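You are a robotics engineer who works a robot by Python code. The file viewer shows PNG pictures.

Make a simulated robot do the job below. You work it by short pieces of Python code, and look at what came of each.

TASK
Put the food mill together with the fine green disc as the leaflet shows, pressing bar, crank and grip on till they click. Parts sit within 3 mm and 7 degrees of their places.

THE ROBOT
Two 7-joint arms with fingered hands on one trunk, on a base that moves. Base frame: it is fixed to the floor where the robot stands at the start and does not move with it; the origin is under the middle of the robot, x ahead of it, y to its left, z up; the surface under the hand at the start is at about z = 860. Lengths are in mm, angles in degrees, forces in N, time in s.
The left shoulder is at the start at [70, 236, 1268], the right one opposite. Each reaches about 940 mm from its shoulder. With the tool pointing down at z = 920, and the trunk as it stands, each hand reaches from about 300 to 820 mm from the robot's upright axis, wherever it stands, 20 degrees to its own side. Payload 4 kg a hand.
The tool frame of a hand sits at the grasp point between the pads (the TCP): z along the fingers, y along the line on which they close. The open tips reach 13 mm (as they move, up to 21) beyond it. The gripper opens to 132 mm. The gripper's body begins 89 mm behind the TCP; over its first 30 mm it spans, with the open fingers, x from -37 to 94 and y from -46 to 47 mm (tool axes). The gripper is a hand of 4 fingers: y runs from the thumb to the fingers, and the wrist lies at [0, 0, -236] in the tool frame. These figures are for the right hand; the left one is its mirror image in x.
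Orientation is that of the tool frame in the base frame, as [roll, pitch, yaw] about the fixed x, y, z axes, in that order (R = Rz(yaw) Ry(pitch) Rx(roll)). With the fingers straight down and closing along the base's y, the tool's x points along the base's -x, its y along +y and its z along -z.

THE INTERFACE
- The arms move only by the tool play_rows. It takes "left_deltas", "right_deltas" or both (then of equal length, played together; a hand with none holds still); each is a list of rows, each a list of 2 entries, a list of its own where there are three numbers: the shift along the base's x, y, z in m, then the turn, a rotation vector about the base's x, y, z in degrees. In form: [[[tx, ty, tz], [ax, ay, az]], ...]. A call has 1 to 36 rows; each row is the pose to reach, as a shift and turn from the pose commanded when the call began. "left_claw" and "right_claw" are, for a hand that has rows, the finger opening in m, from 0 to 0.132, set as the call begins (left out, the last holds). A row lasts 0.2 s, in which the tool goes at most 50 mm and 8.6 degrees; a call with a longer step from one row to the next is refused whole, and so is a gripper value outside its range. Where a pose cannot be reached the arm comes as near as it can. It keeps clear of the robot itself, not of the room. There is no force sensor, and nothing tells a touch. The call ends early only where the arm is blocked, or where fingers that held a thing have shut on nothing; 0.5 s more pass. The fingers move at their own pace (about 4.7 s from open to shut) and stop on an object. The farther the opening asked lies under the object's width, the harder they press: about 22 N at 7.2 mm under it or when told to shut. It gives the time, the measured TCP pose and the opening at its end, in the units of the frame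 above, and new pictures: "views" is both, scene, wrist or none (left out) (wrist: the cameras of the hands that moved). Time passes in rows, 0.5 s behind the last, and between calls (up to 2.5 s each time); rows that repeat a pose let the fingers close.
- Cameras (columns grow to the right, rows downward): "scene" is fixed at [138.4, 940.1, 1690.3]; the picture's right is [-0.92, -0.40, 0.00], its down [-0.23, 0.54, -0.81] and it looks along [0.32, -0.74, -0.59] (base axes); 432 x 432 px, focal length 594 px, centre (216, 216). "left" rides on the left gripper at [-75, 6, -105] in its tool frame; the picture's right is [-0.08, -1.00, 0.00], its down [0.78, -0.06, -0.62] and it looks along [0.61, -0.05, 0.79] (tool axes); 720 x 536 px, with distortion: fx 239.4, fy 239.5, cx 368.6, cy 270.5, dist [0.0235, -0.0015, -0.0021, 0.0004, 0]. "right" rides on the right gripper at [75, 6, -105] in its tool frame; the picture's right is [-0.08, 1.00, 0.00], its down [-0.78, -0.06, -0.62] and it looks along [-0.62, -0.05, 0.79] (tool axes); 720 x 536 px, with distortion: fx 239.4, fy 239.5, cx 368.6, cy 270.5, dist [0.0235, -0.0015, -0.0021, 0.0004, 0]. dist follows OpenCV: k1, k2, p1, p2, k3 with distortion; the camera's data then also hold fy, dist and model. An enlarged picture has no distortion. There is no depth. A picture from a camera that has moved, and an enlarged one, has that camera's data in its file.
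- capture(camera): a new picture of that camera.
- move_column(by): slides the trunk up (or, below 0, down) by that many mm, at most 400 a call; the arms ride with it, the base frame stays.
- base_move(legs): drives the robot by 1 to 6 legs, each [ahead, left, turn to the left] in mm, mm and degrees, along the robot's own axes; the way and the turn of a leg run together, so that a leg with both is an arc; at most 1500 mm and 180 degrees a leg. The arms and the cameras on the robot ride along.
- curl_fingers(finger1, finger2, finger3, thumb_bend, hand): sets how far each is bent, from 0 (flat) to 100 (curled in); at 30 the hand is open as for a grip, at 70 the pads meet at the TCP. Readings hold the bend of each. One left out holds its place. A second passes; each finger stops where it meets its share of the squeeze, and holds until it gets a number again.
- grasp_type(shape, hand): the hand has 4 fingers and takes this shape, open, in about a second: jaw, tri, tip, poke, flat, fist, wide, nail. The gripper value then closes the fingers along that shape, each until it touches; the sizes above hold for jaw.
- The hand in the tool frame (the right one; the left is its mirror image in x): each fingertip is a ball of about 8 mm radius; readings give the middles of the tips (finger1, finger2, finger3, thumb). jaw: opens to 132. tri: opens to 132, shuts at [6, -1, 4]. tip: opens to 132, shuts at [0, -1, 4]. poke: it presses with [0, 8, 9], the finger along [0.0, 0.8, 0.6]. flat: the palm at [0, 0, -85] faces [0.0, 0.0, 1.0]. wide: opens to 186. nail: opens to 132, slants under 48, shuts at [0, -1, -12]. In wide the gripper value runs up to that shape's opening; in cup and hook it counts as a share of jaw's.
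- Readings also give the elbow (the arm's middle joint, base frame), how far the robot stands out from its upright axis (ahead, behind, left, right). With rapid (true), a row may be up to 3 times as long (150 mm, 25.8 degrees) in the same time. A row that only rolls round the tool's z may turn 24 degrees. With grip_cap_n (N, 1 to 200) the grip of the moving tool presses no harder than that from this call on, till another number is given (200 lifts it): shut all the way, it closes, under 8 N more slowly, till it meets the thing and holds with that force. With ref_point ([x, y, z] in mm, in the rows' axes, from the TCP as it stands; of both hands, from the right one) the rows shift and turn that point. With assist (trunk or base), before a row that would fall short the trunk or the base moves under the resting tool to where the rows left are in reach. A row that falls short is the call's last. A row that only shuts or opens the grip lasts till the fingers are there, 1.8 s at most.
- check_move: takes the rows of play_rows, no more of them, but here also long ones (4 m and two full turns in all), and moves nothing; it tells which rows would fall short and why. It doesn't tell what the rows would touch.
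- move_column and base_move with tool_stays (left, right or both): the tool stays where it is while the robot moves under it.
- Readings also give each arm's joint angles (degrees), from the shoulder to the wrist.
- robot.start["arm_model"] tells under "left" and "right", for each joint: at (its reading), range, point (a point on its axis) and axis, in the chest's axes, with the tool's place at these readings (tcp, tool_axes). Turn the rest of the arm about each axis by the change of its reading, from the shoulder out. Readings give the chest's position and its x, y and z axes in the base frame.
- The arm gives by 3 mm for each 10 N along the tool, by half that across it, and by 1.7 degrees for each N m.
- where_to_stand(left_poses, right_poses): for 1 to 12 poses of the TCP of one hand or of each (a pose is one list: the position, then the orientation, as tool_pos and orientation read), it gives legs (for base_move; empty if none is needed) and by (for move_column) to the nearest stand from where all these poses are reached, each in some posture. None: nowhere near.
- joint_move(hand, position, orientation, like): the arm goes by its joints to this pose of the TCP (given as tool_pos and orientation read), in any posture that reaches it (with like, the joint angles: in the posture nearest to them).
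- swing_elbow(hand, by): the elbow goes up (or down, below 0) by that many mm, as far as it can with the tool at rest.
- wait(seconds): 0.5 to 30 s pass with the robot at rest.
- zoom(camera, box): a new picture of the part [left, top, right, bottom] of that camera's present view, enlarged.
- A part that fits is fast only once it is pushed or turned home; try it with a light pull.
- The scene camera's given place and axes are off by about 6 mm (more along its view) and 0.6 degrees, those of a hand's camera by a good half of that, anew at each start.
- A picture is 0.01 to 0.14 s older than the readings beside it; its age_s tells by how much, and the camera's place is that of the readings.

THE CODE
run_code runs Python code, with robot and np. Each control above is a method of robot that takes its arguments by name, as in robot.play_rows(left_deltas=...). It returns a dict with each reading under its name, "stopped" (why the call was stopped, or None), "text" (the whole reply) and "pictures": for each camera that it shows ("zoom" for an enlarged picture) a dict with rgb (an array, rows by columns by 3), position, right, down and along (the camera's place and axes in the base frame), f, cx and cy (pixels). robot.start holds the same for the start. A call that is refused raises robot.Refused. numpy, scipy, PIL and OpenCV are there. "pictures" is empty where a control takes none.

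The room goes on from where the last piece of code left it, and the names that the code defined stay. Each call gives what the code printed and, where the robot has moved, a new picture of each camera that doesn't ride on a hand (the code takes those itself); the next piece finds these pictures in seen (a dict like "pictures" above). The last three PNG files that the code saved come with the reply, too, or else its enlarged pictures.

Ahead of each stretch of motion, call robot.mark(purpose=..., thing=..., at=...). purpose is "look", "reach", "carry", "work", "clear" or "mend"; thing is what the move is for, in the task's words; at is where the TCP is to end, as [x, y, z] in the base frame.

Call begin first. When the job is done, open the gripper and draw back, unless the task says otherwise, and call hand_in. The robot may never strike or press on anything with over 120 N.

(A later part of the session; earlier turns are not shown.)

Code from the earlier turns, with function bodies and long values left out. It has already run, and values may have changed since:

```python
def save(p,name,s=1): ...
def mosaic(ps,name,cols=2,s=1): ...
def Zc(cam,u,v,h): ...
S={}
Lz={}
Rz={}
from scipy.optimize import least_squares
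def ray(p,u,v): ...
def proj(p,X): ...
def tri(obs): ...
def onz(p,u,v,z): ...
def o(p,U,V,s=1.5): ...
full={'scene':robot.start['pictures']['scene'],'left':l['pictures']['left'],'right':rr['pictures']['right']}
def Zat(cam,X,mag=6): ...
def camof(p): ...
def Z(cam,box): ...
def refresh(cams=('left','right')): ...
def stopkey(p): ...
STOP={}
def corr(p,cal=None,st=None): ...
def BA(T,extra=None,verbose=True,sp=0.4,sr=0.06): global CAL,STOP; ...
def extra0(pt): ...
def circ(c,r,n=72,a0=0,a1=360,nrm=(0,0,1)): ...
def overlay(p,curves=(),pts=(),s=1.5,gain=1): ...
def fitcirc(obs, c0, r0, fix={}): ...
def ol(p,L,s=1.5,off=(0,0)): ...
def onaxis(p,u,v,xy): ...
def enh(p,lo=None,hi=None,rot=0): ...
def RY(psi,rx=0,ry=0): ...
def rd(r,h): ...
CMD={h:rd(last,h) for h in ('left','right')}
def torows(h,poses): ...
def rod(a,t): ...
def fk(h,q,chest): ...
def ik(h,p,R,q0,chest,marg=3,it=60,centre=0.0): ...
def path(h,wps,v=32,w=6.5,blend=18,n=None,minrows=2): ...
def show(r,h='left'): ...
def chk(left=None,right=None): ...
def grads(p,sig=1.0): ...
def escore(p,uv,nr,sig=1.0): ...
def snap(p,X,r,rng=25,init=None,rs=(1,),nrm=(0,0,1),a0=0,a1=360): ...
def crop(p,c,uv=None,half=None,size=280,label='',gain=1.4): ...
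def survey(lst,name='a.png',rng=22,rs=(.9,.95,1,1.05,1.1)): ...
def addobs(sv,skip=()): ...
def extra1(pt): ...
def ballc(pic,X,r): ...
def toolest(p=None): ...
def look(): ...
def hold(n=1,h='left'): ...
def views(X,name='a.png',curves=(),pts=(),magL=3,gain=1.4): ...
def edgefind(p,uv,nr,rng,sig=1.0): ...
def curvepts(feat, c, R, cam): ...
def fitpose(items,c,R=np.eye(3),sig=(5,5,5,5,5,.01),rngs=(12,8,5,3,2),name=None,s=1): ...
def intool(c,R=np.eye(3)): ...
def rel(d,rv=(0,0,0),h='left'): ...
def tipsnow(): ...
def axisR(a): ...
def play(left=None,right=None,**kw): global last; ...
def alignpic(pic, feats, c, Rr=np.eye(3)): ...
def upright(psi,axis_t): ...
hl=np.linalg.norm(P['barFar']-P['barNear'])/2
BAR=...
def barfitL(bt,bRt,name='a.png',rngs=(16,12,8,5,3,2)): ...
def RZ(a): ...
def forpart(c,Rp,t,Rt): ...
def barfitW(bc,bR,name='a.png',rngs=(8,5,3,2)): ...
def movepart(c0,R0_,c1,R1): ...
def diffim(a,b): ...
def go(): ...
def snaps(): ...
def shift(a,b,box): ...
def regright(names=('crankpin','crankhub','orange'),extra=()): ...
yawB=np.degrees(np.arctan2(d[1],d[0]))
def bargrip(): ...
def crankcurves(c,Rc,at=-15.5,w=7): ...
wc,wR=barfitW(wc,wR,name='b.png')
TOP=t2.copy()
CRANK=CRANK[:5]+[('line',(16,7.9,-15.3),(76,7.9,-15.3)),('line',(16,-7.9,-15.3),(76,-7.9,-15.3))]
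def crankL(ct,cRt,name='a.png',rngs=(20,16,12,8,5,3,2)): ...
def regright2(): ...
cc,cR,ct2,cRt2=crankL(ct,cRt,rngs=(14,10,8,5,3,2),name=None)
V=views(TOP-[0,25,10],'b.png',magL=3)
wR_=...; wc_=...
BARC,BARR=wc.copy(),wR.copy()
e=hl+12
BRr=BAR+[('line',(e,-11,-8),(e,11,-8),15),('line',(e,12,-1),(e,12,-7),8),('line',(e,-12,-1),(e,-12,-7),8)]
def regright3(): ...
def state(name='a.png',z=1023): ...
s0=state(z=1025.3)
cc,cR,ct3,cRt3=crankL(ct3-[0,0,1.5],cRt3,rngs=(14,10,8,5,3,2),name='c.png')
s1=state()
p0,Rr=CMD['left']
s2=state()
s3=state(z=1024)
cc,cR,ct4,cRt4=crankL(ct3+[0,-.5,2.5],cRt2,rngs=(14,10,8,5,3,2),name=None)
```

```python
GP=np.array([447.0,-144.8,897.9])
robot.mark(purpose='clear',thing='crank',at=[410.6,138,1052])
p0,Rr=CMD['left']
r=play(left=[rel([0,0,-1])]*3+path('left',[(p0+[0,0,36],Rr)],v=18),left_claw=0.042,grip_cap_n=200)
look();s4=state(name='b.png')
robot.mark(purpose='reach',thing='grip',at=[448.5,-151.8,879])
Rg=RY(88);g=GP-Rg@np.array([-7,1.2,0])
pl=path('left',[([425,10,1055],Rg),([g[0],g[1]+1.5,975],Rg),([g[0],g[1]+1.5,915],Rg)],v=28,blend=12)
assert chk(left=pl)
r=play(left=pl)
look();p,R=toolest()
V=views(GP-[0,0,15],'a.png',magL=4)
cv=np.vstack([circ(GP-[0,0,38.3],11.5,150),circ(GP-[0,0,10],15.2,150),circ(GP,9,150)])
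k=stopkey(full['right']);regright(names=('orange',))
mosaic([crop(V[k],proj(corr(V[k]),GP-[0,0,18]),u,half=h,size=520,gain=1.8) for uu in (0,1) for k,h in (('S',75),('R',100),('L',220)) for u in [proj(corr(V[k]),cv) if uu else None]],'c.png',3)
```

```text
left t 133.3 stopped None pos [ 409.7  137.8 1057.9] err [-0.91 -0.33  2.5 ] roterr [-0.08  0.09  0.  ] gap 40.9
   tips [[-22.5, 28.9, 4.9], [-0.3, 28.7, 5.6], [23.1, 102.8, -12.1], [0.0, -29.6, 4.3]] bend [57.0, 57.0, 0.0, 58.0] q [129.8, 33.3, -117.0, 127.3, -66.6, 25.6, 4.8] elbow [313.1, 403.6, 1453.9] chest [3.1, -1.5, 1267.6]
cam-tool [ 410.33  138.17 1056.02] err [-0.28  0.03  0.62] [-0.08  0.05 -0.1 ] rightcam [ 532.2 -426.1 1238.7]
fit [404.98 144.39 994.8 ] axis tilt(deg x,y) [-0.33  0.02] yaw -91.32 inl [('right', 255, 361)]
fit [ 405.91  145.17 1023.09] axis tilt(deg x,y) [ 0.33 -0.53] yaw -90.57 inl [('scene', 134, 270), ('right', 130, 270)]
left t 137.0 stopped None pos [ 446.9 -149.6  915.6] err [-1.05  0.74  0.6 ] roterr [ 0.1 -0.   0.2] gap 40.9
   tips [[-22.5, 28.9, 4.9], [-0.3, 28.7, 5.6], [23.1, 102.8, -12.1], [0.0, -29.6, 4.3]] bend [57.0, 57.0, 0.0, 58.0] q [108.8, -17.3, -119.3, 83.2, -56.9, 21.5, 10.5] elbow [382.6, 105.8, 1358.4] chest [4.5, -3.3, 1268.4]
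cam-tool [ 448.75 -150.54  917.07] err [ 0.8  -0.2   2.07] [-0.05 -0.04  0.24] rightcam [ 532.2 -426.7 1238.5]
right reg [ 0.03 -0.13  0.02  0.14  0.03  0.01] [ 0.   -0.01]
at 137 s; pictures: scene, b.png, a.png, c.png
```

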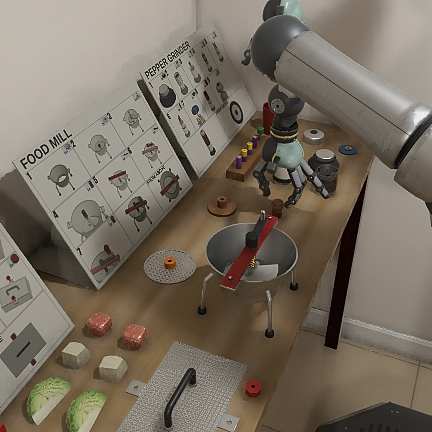

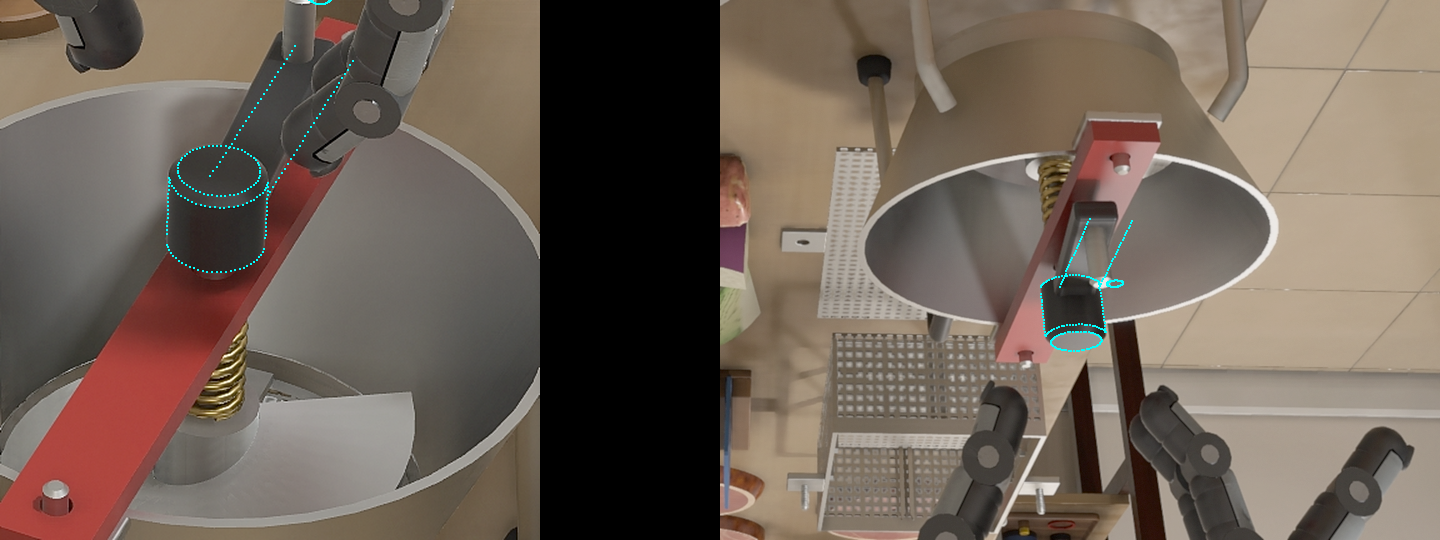

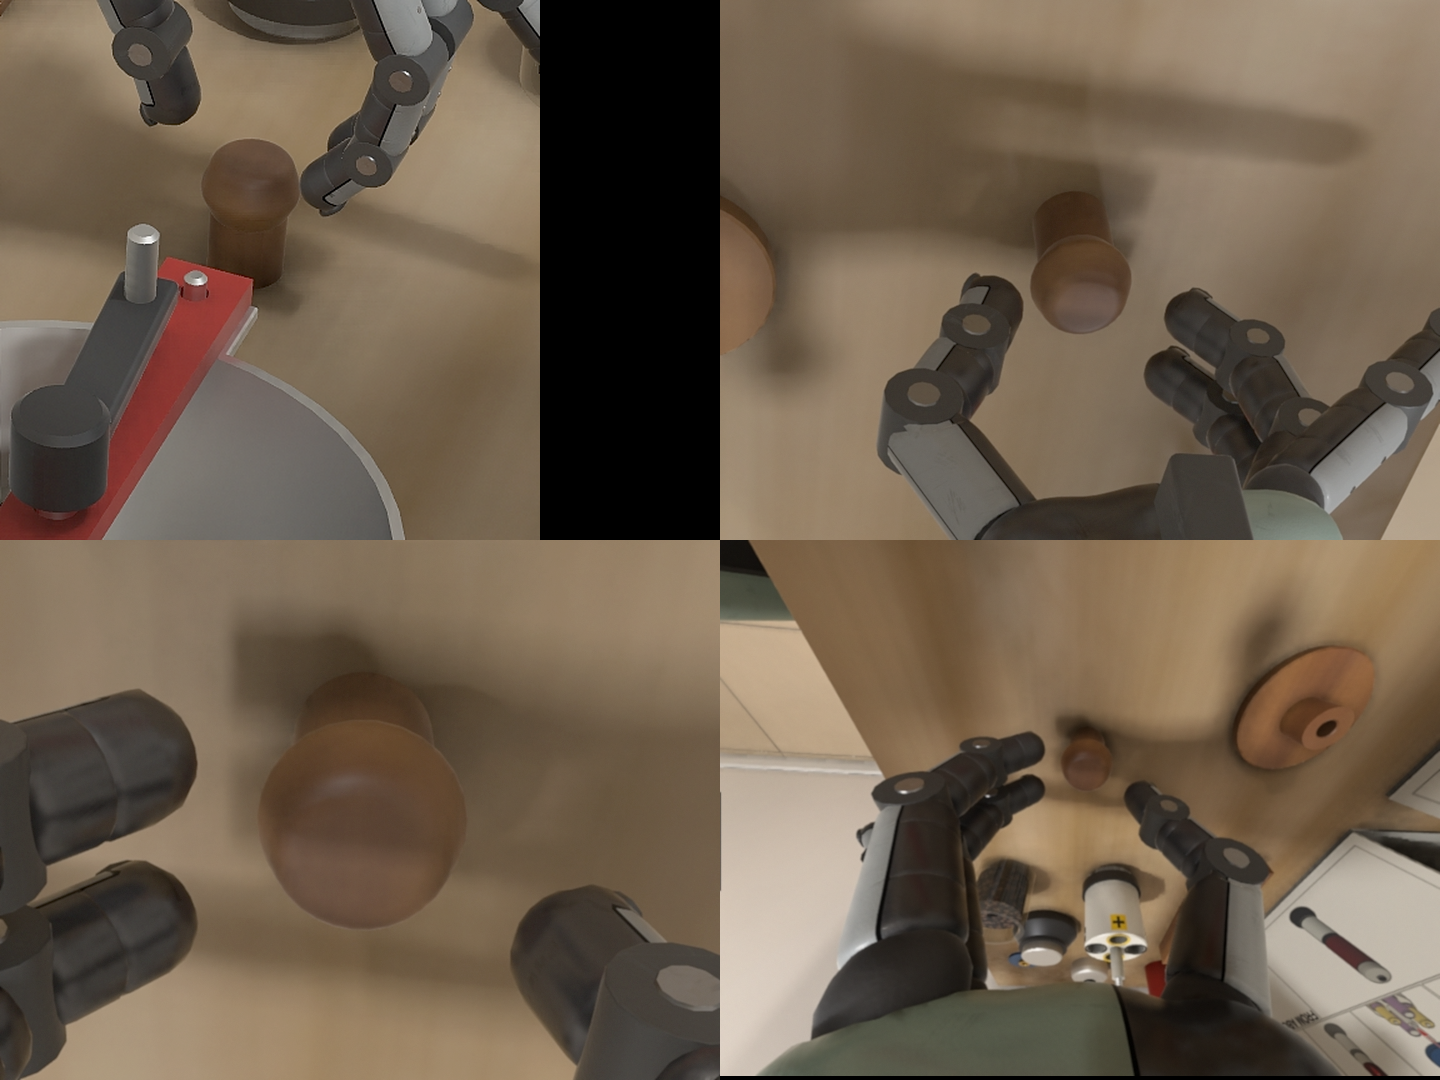

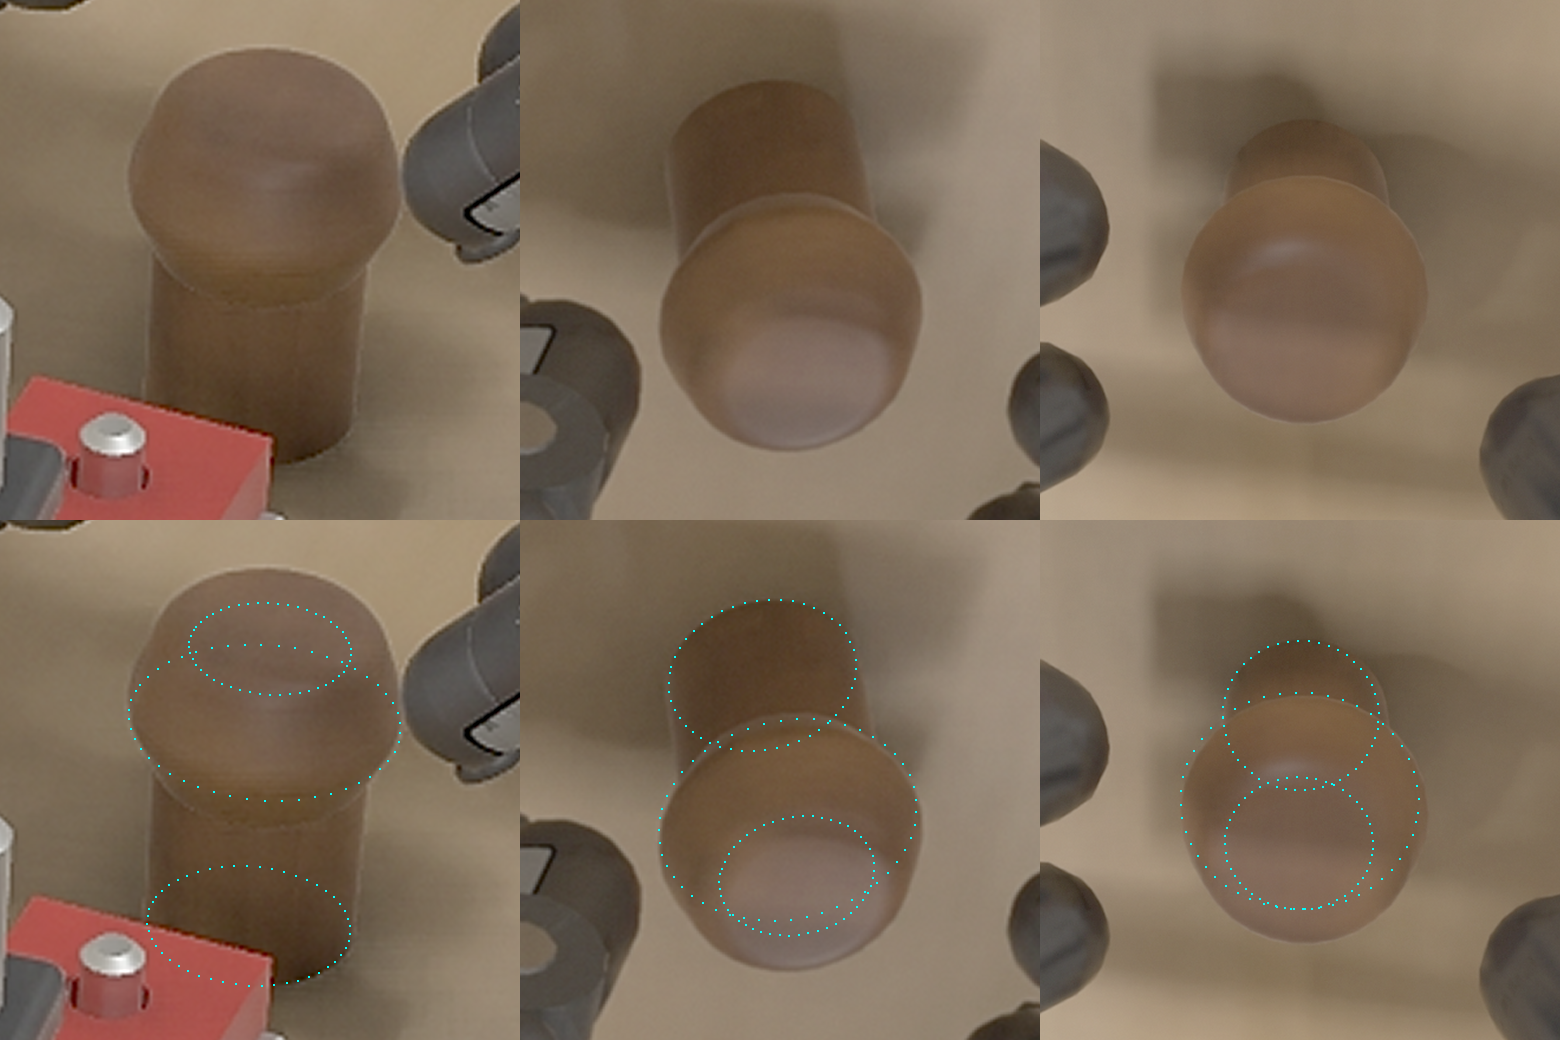

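```python
KB=np.array([447.0,-144.8,859.6])
KNOB=[('near',(0,0,0),12),('cyl',(0,0),12,1,14),('cyl',(0,0),15.2,30,31.5)]
kc,_=fitpose([(V['S'],KNOB),(V['R'],KNOB)],KB,sig=(3,3,.2,.05,.05,.01),rngs=(8,5,3,2))
# top edge: radius and height from the two standing views
best=[]
for zt in np.arange(39,44.1,.25):
    for rt in np.arange(9,13.6,.25):
        s=0
        for k in 'SR':
            q=corr(V[k]);X,Tn=curvepts(('far',(0,0,zt),rt,50),kc,np.eye(3),q['position']);uv=proj(q,kc+X);t=proj(q,kc+X+.1*Tn)-uv;nr=np.stack([t[:,1],-t[:,0]],1);nr/=np.linalg.norm(nr,axis=1)[:,None];s+=escore(V[k],uv,nr)
        best.append((s,zt,rt))
_,zt,rt=max(best);print(zt,rt);KNOB.append(('far',(0,0,zt),rt,50))
kl,_=fitpose([(V['L'],KNOB)],kc+[0,0,1],sig=(3,3,.5,.05,.05,.01),rngs=(14,10,8,5,3,2),name='c.png');kt=intool(kl)[0];print(kt)
Rt=CMD['left'][1];dl=kt-np.array([-7,1.2,18.7]);print(dl);assert abs(dl[0])<3.5 and abs(dl[1])<3 and 35<dl[2]<40
r=play(left=path('left',[rel(Rt@(dl*[1,1,.3])),rel(Rt@dl)],v=12,blend=3))
look();L=Zat('left',kc+[0,0,20],4)
kl,_=fitpose([(L,KNOB)],kc,sig=(3,3,1,.05,.05,.01),rngs=(16,12,8,5,3,2),name='c.png');kt=intool(kl)[0];print(kt)
assert abs(kt[0]+7)<1.6 and abs(kt[1]-1.2)<2
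r=play(left=hold(1),left_claw=0.0,grip_cap_n=10)
look()
def knobL(kt,kRt,name='a.png',rngs=(20,16,12,8,5,3,2)):
    p,R=toolest();c=p+R@kt;Rc=R@kRt;L=Zat('left',c+Rc[:,2]*20,4)
    cc,cR=fitpose([(L,KNOB)],c,Rc,sig=(5,5,1,5,5,.01),rngs=rngs,name=name,s=1.3);a,b=intool(cc,cR);print('in tool',a);return cc,cR,a,b
kl,kR,kt2,kRt2=knobL(kt+[0,2,0],toolest()[1].T)
V=views(kc+[0,0,20],'b.png',magL=3)
```

```text
fit [ 446.98 -144.3   859.69] axis tilt(deg x,y) [-0. -0.] yaw -0.0 inl [('scene', 55, 90), ('right', 81, 90)]
41.5 11.5
fit [ 447.73 -144.58  860.61] axis tilt(deg x,y) [-0.01  0.01] yaw 0.0 inl [('left', 75, 120)]
[-6.   1.2 56.5]
[ 1.   0.  37.8]
left t 138.6 stopped None pos [ 445.5 -152.8  877.6] err [-2.37 -1.44  0.35] roterr [ 0.1 -0.   0.3] gap 40.9
   tips [[-22.5, 28.9, 4.9], [-0.3, 28.7, 5.6], [23.1, 102.8, -12.1], [0.0, -29.6, 4.3]] bend [57.0, 57.0, 0.0, 58.0] q [100.0, -17.3, -117.2, 78.9, -61.8, 14.8, 5.9] elbow [392.3, 108.8, 1311.7] chest [4.9, -2.9, 1269.4]
cam-tool [ 445.83 -153.51  877.35] err [-2.05 -2.15  0.1 ] [-0.03 -0.16  0.12] rightcam [ 532.1 -426.7 1238.4]
fit [ 446.34 -144.93  858.86] axis tilt(deg x,y) [-0.  0.] yaw 0.0 inl [('left', 91, 120)]
[-8.6 -0.2 18.5]
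Traceback (most recent call last):
  File "code71", line 19, in <module>
    assert abs(kt[0]+7)<1.6 and abs(kt[1]-1.2)<2
           ^^^^^^^^^^^^^^^^^^^^^^^^^^^^^^^^^^^^^
AssertionError
at 139 s; pictures: scene, c.png
```

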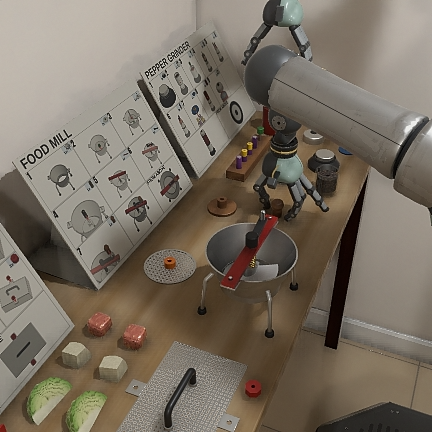

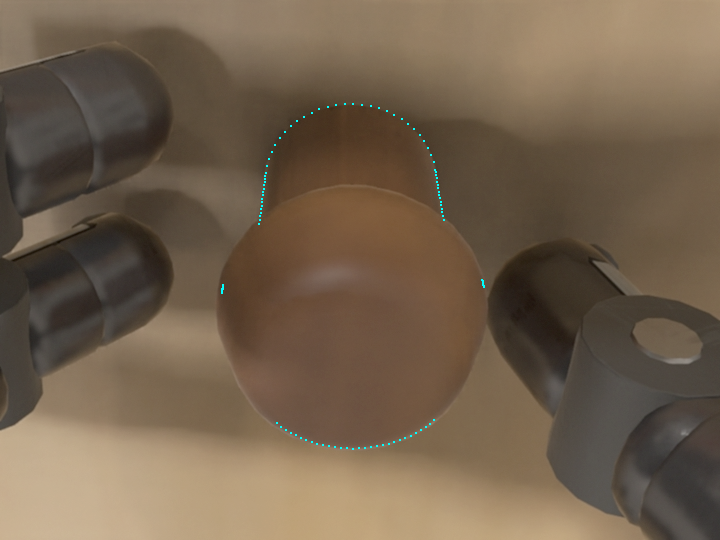

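```python
Rt=CMD['left'][1]
r=play(left=[rel(Rt@np.array([-1.4,-1.4,0]))]*7,left_claw=0.0,grip_cap_n=10)
look()
def knobL(kt,kRt,name='a.png',rngs=(20,16,12,8,5,3,2)):
    p,R=toolest();c=p+R@kt;Rc=R@kRt;L=Zat('left',c+Rc[:,2]*20,4)
    cc,cR=fitpose([(L,KNOB)],c,Rc,sig=(5,5,1,5,5,.01),rngs=rngs,name=name,s=1.3);a,b=intool(cc,cR);print('in tool',a);return cc,cR,a,b
kl,kR,kt2,kRt2=knobL(np.array([-7,2.5,18.3]),toolest()[1].T@axisR([-.03,0,1]))
V=views(kc+[0,0,20],'b.png',magL=3)
```

```text
left t 140.5 stopped None pos [ 449.6 -152.5  877.6] err [ 0.28 -2.49  0.35] roterr [ 0.1 -0.   0.3] gap 7.7
   tips [[-23.4, 13.9, 5.1], [-0.5, 8.9, 5.2], [22.4, 96.3, -6.6], [0.1, -11.8, 3.7]] bend [66.0, 69.0, 7.0, 68.0] q [100.0, -17.2, -117.4, 78.6, -61.7, 14.8, 5.6] elbow [390.6, 106.3, 1311.1] chest [5.0, -2.8, 1269.4]
cam-tool [ 449.34 -152.6   876.84] err [ 0.02 -2.59 -0.4 ] [-0.03 -0.08  0.23] rightcam [ 532.4 -426.6 1238.4]
fit [ 448.06 -149.6   858.62] axis tilt(deg x,y) [-6.03  8.81] yaw 0.6 inl [('left', 23, 120)]
in tool [-3.   1.4 18.2]
at 140 s; pictures: scene, a.png, b.png
```

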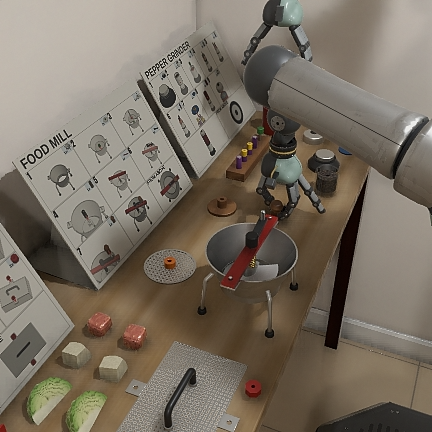

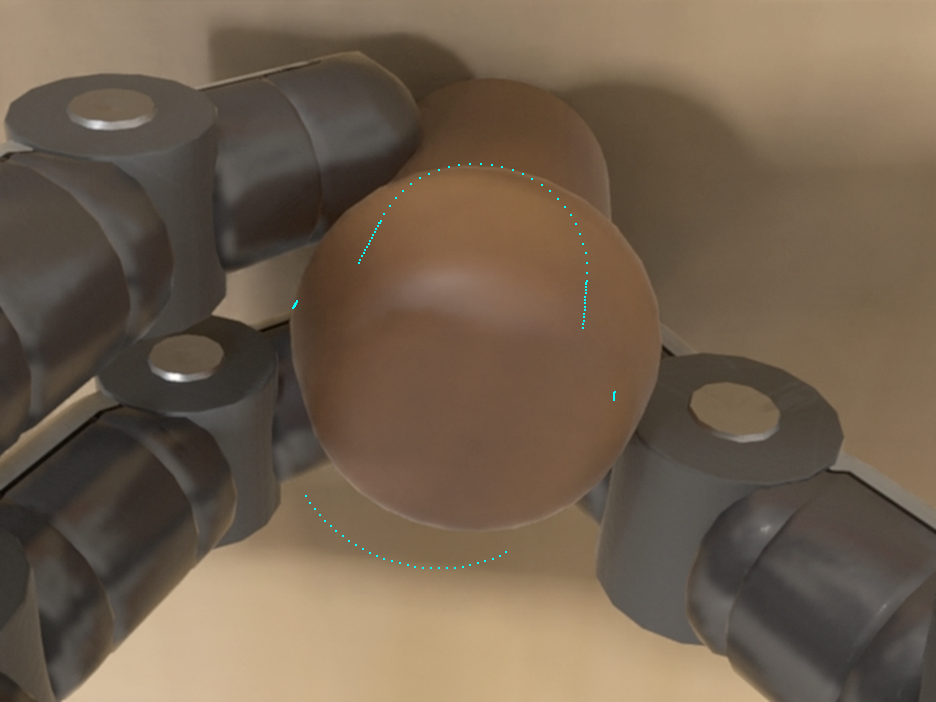

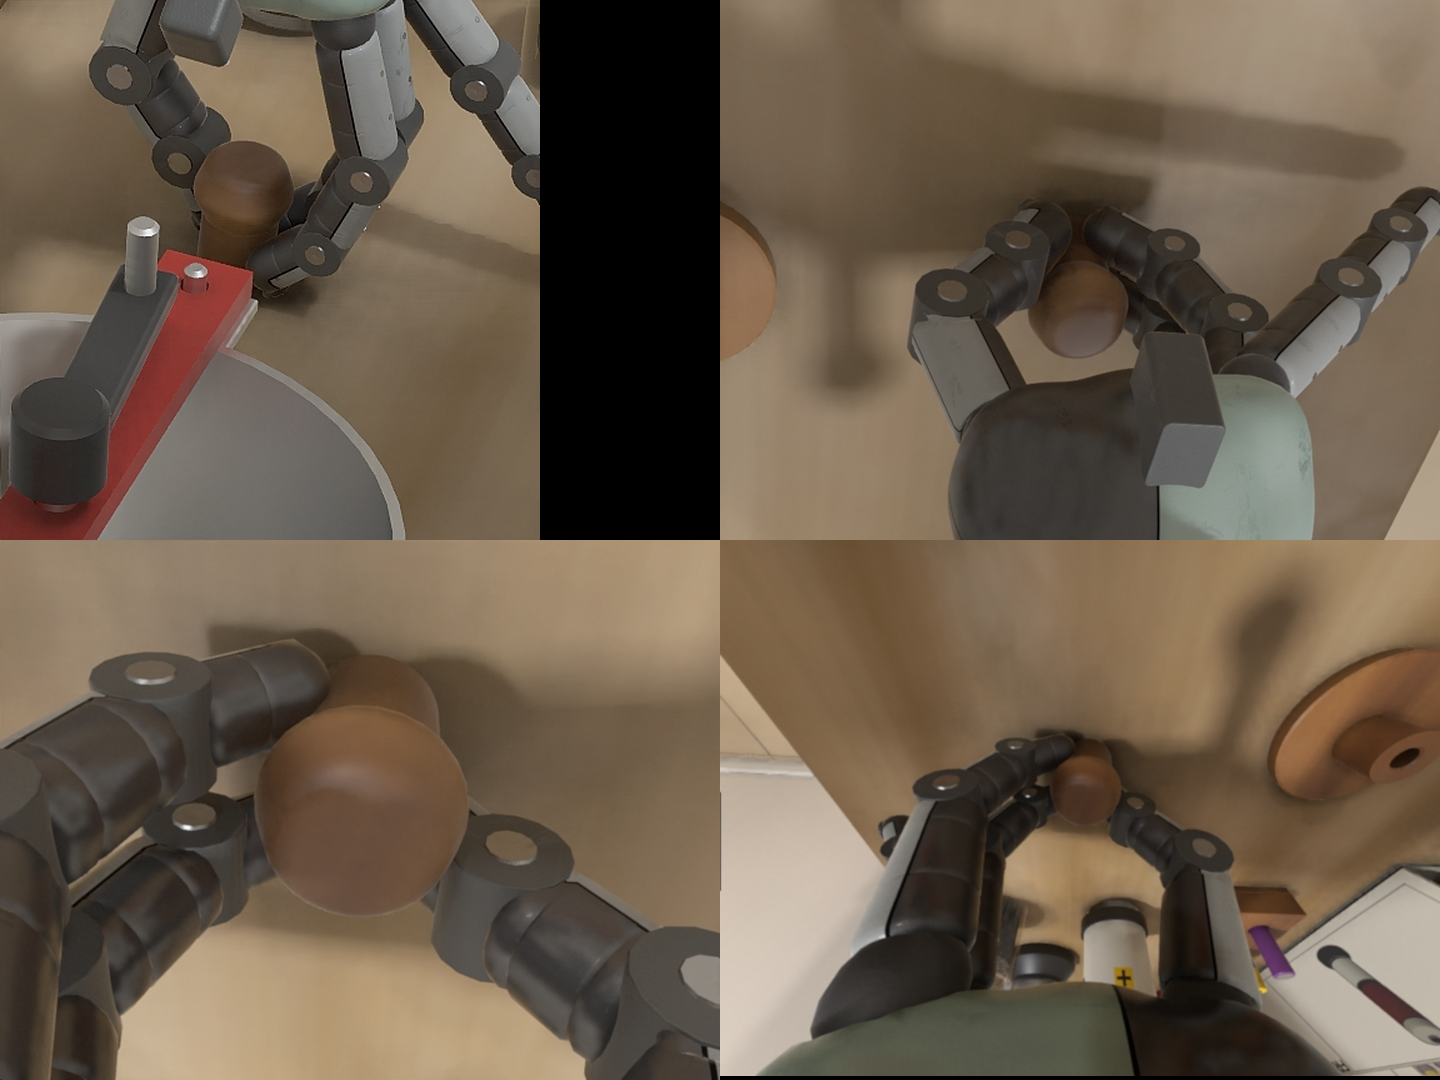

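```python
kl,kR,kt2,kRt2=knobL(np.array([-14,0.5,18]),toolest()[1].T,rngs=(16,12,8,5,3,2))
print(tipsnow(),CMD['left'][0])
```

```text
fit [ 449.07 -138.63  861.69] axis tilt(deg x,y) [-3.03  3.51] yaw 0.09 inl [('left', 85, 120)]
in tool [-14.    0.7  15.1]
every row is in reach
left fingertips at the last pose, as now bent (base frame): [[436.0, -127.0, 872.0], [440.0, -150.0, 872.0], [352.0, -170.0, 884.0], [461.0, -151.0, 874.0]] [ 449.3 -150.   877.2]
at 140 s; pictures: scene, a.png
```

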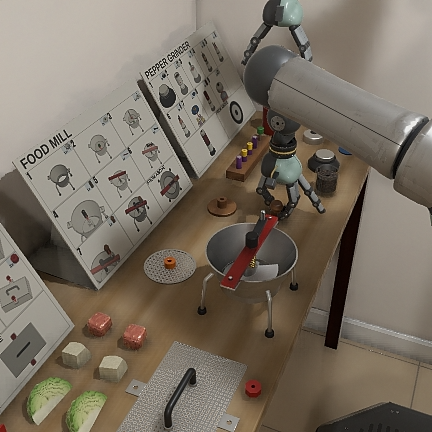

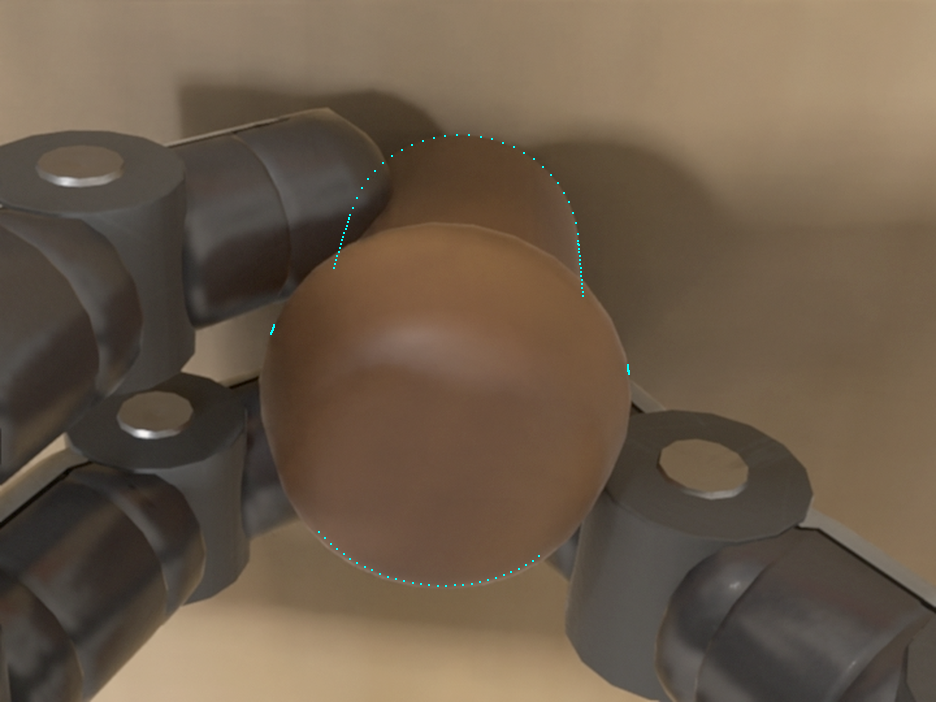

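```python
robot.mark(purpose='mend',thing='grip',at=[449.5,-143.5,878])
Rt=CMD['left'][1]
r=play(left=hold(4)+path('left',[rel(Rt@np.array([-9,0,-.5]))],v=6),left_claw=0.036)
look();L=Zat('left',kl+[0,0,18],4)
kl,_=fitpose([(L,KNOB)],[448.8,-138.3,859.3],sig=(3,3,1,.05,.05,.01),rngs=(20,16,12,8,5,3,2),name='c.png');kt=intool(kl)[0];print(kt)
```

```text
left t 143.6 stopped None pos [ 448.2 -141.   877.8] err [-1.44  0.02  0.05] roterr [ 0.1 -0.   0.3] gap 37.3
   tips [[-23.1, 26.0, 4.3], [0.8, 26.3, 5.0], [23.5, 99.8, -10.4], [-0.3, -28.0, 3.0]] bend [59.0, 59.0, 2.0, 59.0] q [100.3, -15.3, -117.2, 81.0, -61.6, 14.0, 5.9] elbow [395.6, 116.8, 1313.0] chest [5.0, -2.9, 1269.4]
cam-tool [ 447.89 -141.06  877.84] err [-1.75 -0.04  0.09] [0.05 0.   0.24] rightcam [ 532.7 -427.2 1238.4]
fit [ 447.5  -136.89  859.39] axis tilt(deg x,y) [0. 0.] yaw -0.0 inl [('left', 83, 120)]
[-4.1  0.5 18.5]
at 144 s; pictures: scene, c.png
```

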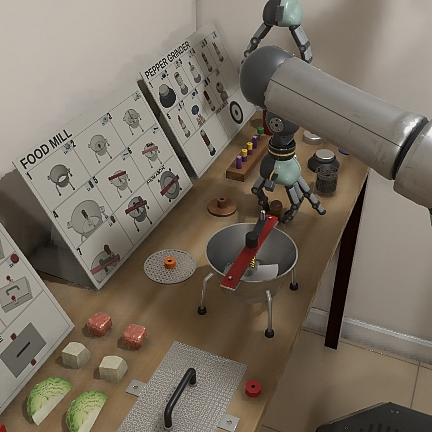

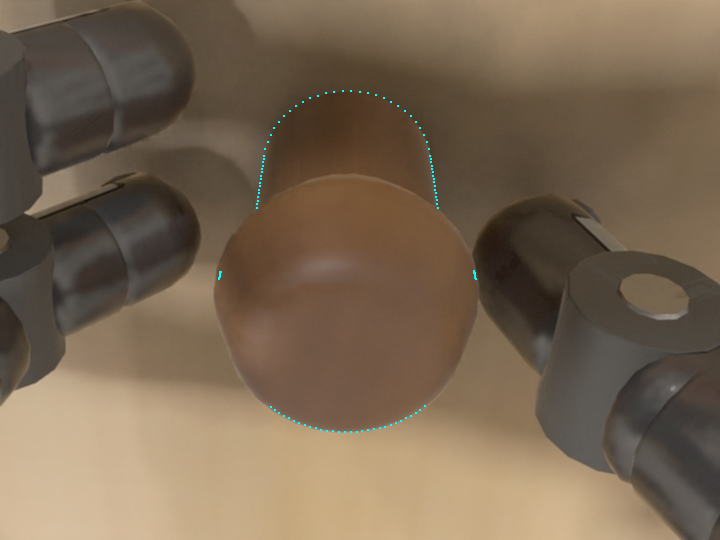

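```python
r=play(left=hold(1),left_claw=0.0,grip_cap_n=10)
look()
kl,kR,kt2,kRt2=knobL(kt+[-.5,1,-.5],toolest()[1].T@axisR([-.03,0,1]),name='c.png')
if -9<kt2[0]<-2 and np.degrees(np.arccos(kR[2,2]))<8:
    robot.mark(purpose='carry',thing='grip',at=[413,70,1027])
    r=play(left=path('left',[rel([0,0,18])],v=9))
    look()
    kl,kR,kt3,kRt3=knobL(kt2,kRt2,rngs=(14,10,8,5,3,2))
V=views(kl+[0,0,20],'b.png',magL=3)
```

```text
left t 146.4 stopped None pos [ 448.3 -140.9  877.8] err [-1.34  0.12  0.05] roterr [ 0.1 -0.   0.3] gap 11.5
   tips [[-22.2, -1.2, 2.7], [-0.3, 19.2, 5.2], [22.8, 92.0, -2.7], [0.2, -15.8, 3.3]] bend [74.0, 63.0, 12.0, 65.0] q [100.3, -15.4, -117.2, 81.0, -61.6, 14.0, 5.9] elbow [393.2, 115.8, 1314.8] chest [5.0, -2.8, 1269.4]
cam-tool [ 447.98 -140.95  877.93] err [-1.66  0.07  0.18] [0.06 0.01 0.24] rightcam [ 532.7 -427.  1238.5]
fit [ 447.11 -133.72  860.51] axis tilt(deg x,y) [ 1.72 -2.66] yaw 0.0 inl [('left', 38, 120)]
in tool [-7.2  1.1 17.4]
left t 147.5 stopped None pos [ 447.4 -141.   897. ] err [-2.24  0.02  1.25] roterr [ 0.1 -0.   0.3] gap 10.8
   tips [[-22.2, -1.2, 2.7], [-0.3, 19.2, 5.2], [22.9, 86.6, -0.1], [0.2, -15.8, 3.3]] bend [74.0, 63.0, 17.0, 66.0] q [102.1, -14.6, -115.6, 82.2, -62.9, 15.1, 6.1] elbow [394.4, 120.6, 1325.6] chest [4.9, -2.8, 1269.4]
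cam-tool [ 449.66 -140.8   895.65] err [ 0.02  0.22 -0.1 ] [0.03 0.18 0.16] rightcam [ 532.6 -427.1 1238.5]
fit [ 448.97 -130.81  878.21] axis tilt(deg x,y) [ 1.58 -8.67] yaw 0.11 inl [('left', 32, 120)]
in tool [-10.    1.   17.4]
at 148 s; pictures: scene, c.png, a.png, b.png
```

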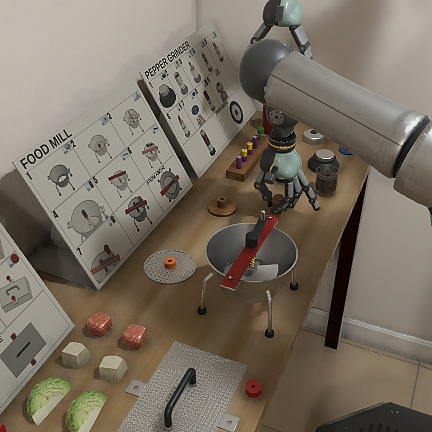

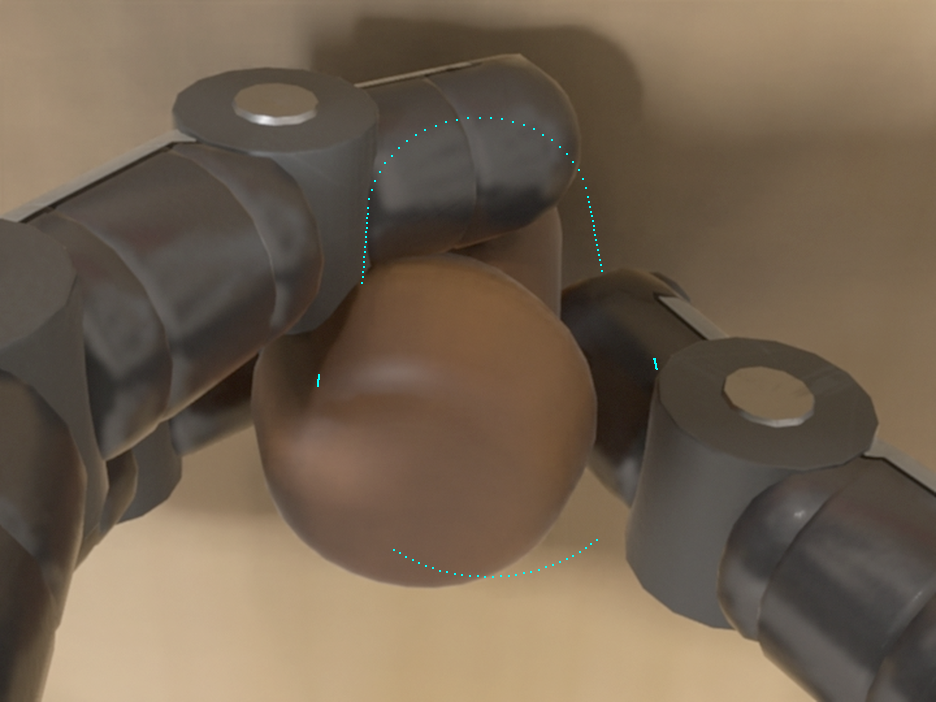

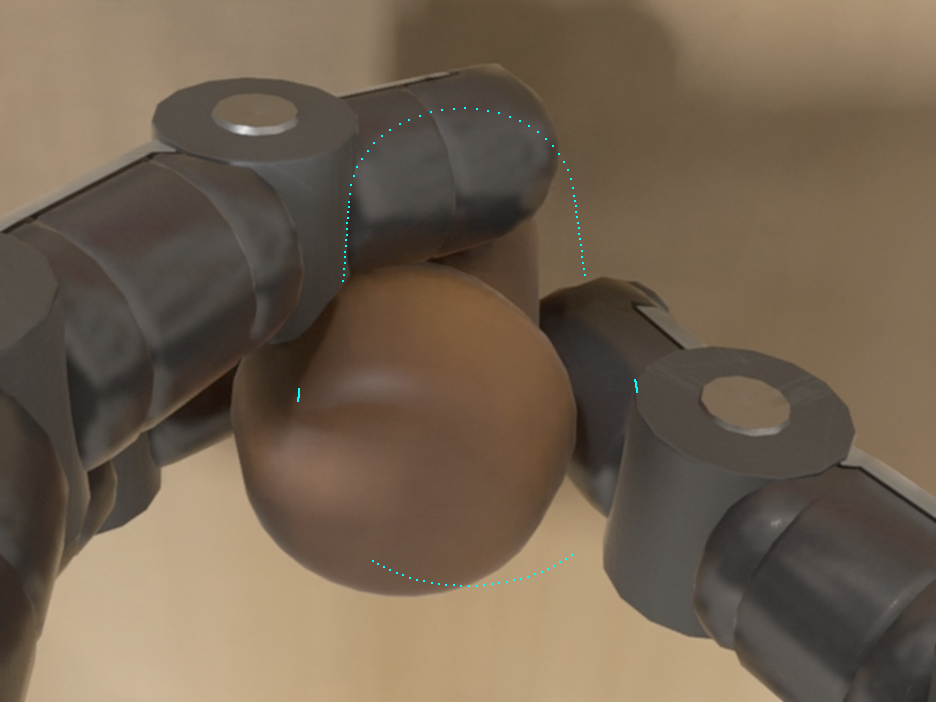

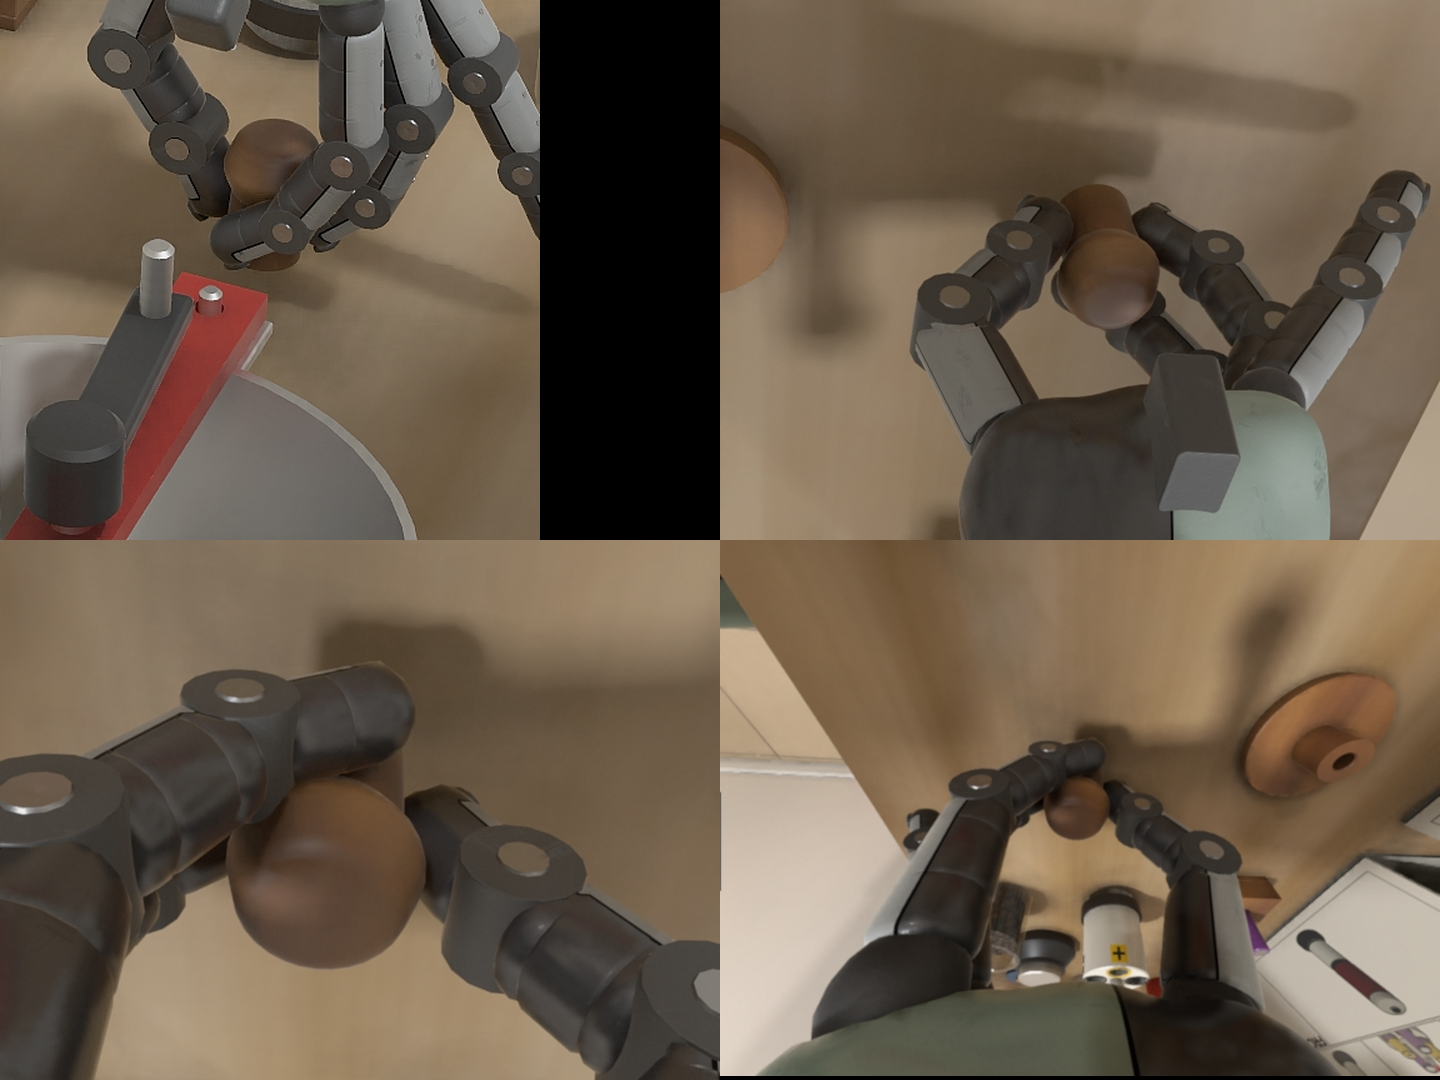

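```python
from scipy.interpolate import PchipInterpolator
_cp=curvepts
def curvepts(feat,c,R,cam):
    if feat[0]!='rev': return _cp(feat,c,R,cam)
    # outline of a convex body of revolution: support points of its circles, seen from the camera
    lc=R.T@(cam-c);pts=np.vstack([circ([0,0,z],r,240,0,358.5) for z,r in feat[1]])
    ctr=pts.mean(0);w=(ctr-lc)/np.linalg.norm(ctr-lc);u=np.cross(w,[0,0,1.]);u/=np.linalg.norm(u);v=np.cross(u,w)
    dd=pts-lc;xy=np.stack([dd@u,dd@v],1)/(dd@w)[:,None];a=np.radians(np.linspace(-25,205,60));N=np.stack([np.cos(a),np.sin(a)],1)
    return pts[(xy@N.T).argmax(0)],np.outer(-N[:,1],u)+np.outer(N[:,0],v)
cal=[(S['small'],kc),(L,np.array([447.5,-136.89,859.39])),(Lz['small'],kc),(Rz['small'],kc)]
cal=[(p,fitpose([(p,KNOB)],c,sig=(3,3,.05,.02,.02,.01),rngs=(6,4,3,2))[0]) for p,c in cal[:3]]
prof=lambda x:[(22,12),(x[0],x[1]),(x[2],x[3]),(x[4],x[5])]
x=np.array([30,15.3,39,13.,42,10.])
for rng in (8,5,3,2):
    M=[]
    for p,c in cal:
        q=corr(p);X,Tn=curvepts(('rev',prof(x)),c,np.eye(3),q['position']);uv=proj(q,c+X);t=proj(q,c+X+.1*Tn)-uv;nr=np.stack([t[:,1],-t[:,0]],1);nr/=np.linalg.norm(nr,axis=1)[:,None];e_,ok=edgefind(p,uv,nr,rng);M.append((q,c,e_,ok,nr))
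    res=least_squares(lambda y:np.concatenate([((proj(q,c+curvepts(('rev',prof(y)),c,np.eye(3),q['position'])[0])-e_)*nr).sum(1)[ok] for q,c,e_,ok,nr in M]+[(y-x)*.3]),x,loss='cauchy');x=res.x
print(x,np.abs(res.fun).mean())
KN=[('near',(0,0,0),12),('cyl',(0,0),12,1,14),('rev',prof(x))]
p,R=toolest();regright(names=('orange',))
L4=Zat('left',p,4)
kl,kR=fitpose([(L4,KN),(V['S'],KN),(V['R'],KN)],p+R@[-3.5,3.5,17.5],axisR([-.04,-.03,1]),sig=(5,5,3,5,5,.01),rngs=(16,12,8,5,3,2),name='a.png');kt,kRt=intool(kl,kR);print(kt)
```

```text
fit [ 447.   -144.5   859.69] axis tilt(deg x,y) [0. 0.] yaw -0.0 inl [('scene', 116, 120)]
fit [ 447.51 -136.89  859.39] axis tilt(deg x,y) [0. 0.] yaw 0.0 inl [('left', 82, 120)]
fit [ 447.09 -145.07  859.69] axis tilt(deg x,y) [-0.  0.] yaw 0.0 inl [('left', 110, 120)]
[31.  15.6 40.4 12.4 41.1 11.8] 0.33883032511866273
right reg [ 0.05 -0.1   0.02  0.1   0.05  0.01] [ 0. -0.]
fit [ 445.19 -136.03  878.23] axis tilt(deg x,y) [-2.08 -0.87] yaw -0.0 inl [('left', 62, 120), ('scene', 32, 120), ('right', 50, 120)]
[-4.6  4.6 17.4]
at 148 s; pictures: a.png
```

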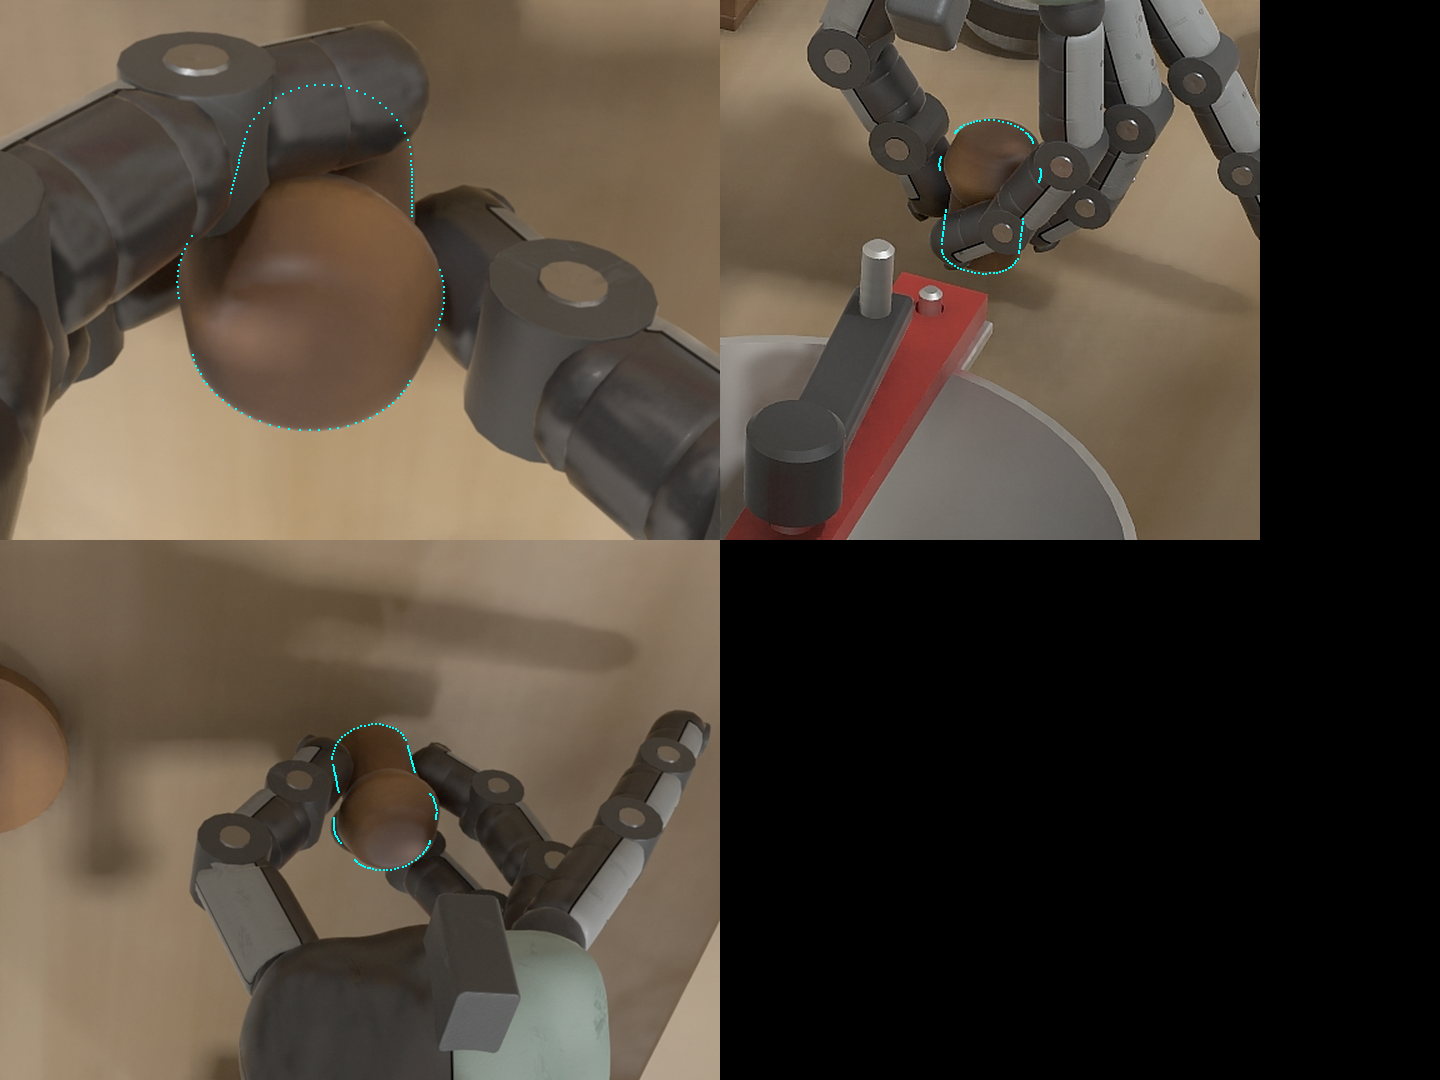

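```python
look()
regright3()
S_=Zat('scene',TOP-[0,35,10],6);R_=Zat('right',TOP-[0,35,0],6)
cC,RC=fitpose([(S_,CRANK),(R_,CRANK)],[406,144.5,1023],RZ(-85),sig=(3,3,3,2,2,4),rngs=(10,8,5,3,2),name='a.png')
PIN=cC+RC@[70,0,6.1];print(PIN)
print(CRANK)
print(KN)
```

```text
cam-tool [ 449.66 -140.8   895.65] err [ 0.02  0.22 -0.1 ] [0.03 0.18 0.16] rightcam [ 532.6 -427.1 1238.5]
fit [410.44 144.39 995.98] axis tilt(deg x,y) [-0.33  0.02] yaw -91.32 inl [('right', 44, 361)]
fit [ 407.05  142.25 1020.62] axis tilt(deg x,y) [0.64 0.54] yaw -86.64 inl [('scene', 221, 270), ('right', 6, 270)]
[ 411.2   72.4 1027.3]
[('circ', (0, 0, 0), 10), ('near', (0, 0, -2), 12), ('near', (0, 0, -21.9), 12), ('cyl', (0, 0), 12, -20, -3), ('circ', (70, 0, 6.1), 2.8), ('line', (16, 7.9, -15.3), (76, 7.9, -15.3)), ('line', (16, -7.9, -15.3), (76, -7.9, -15.3))]
[('near', (0, 0, 0), 12), ('cyl', (0, 0), 12, 1, 14), ('rev', [(22, 12), (np.float64(31.02954988306297), np.float64(15.580584023999872)), (np.float64(40.431688954597725), np.float64(12.424603222110413)), (np.float64(41.055511462281764), np.float64(11.774113769792812))])]
at 148 s; pictures: a.png
```

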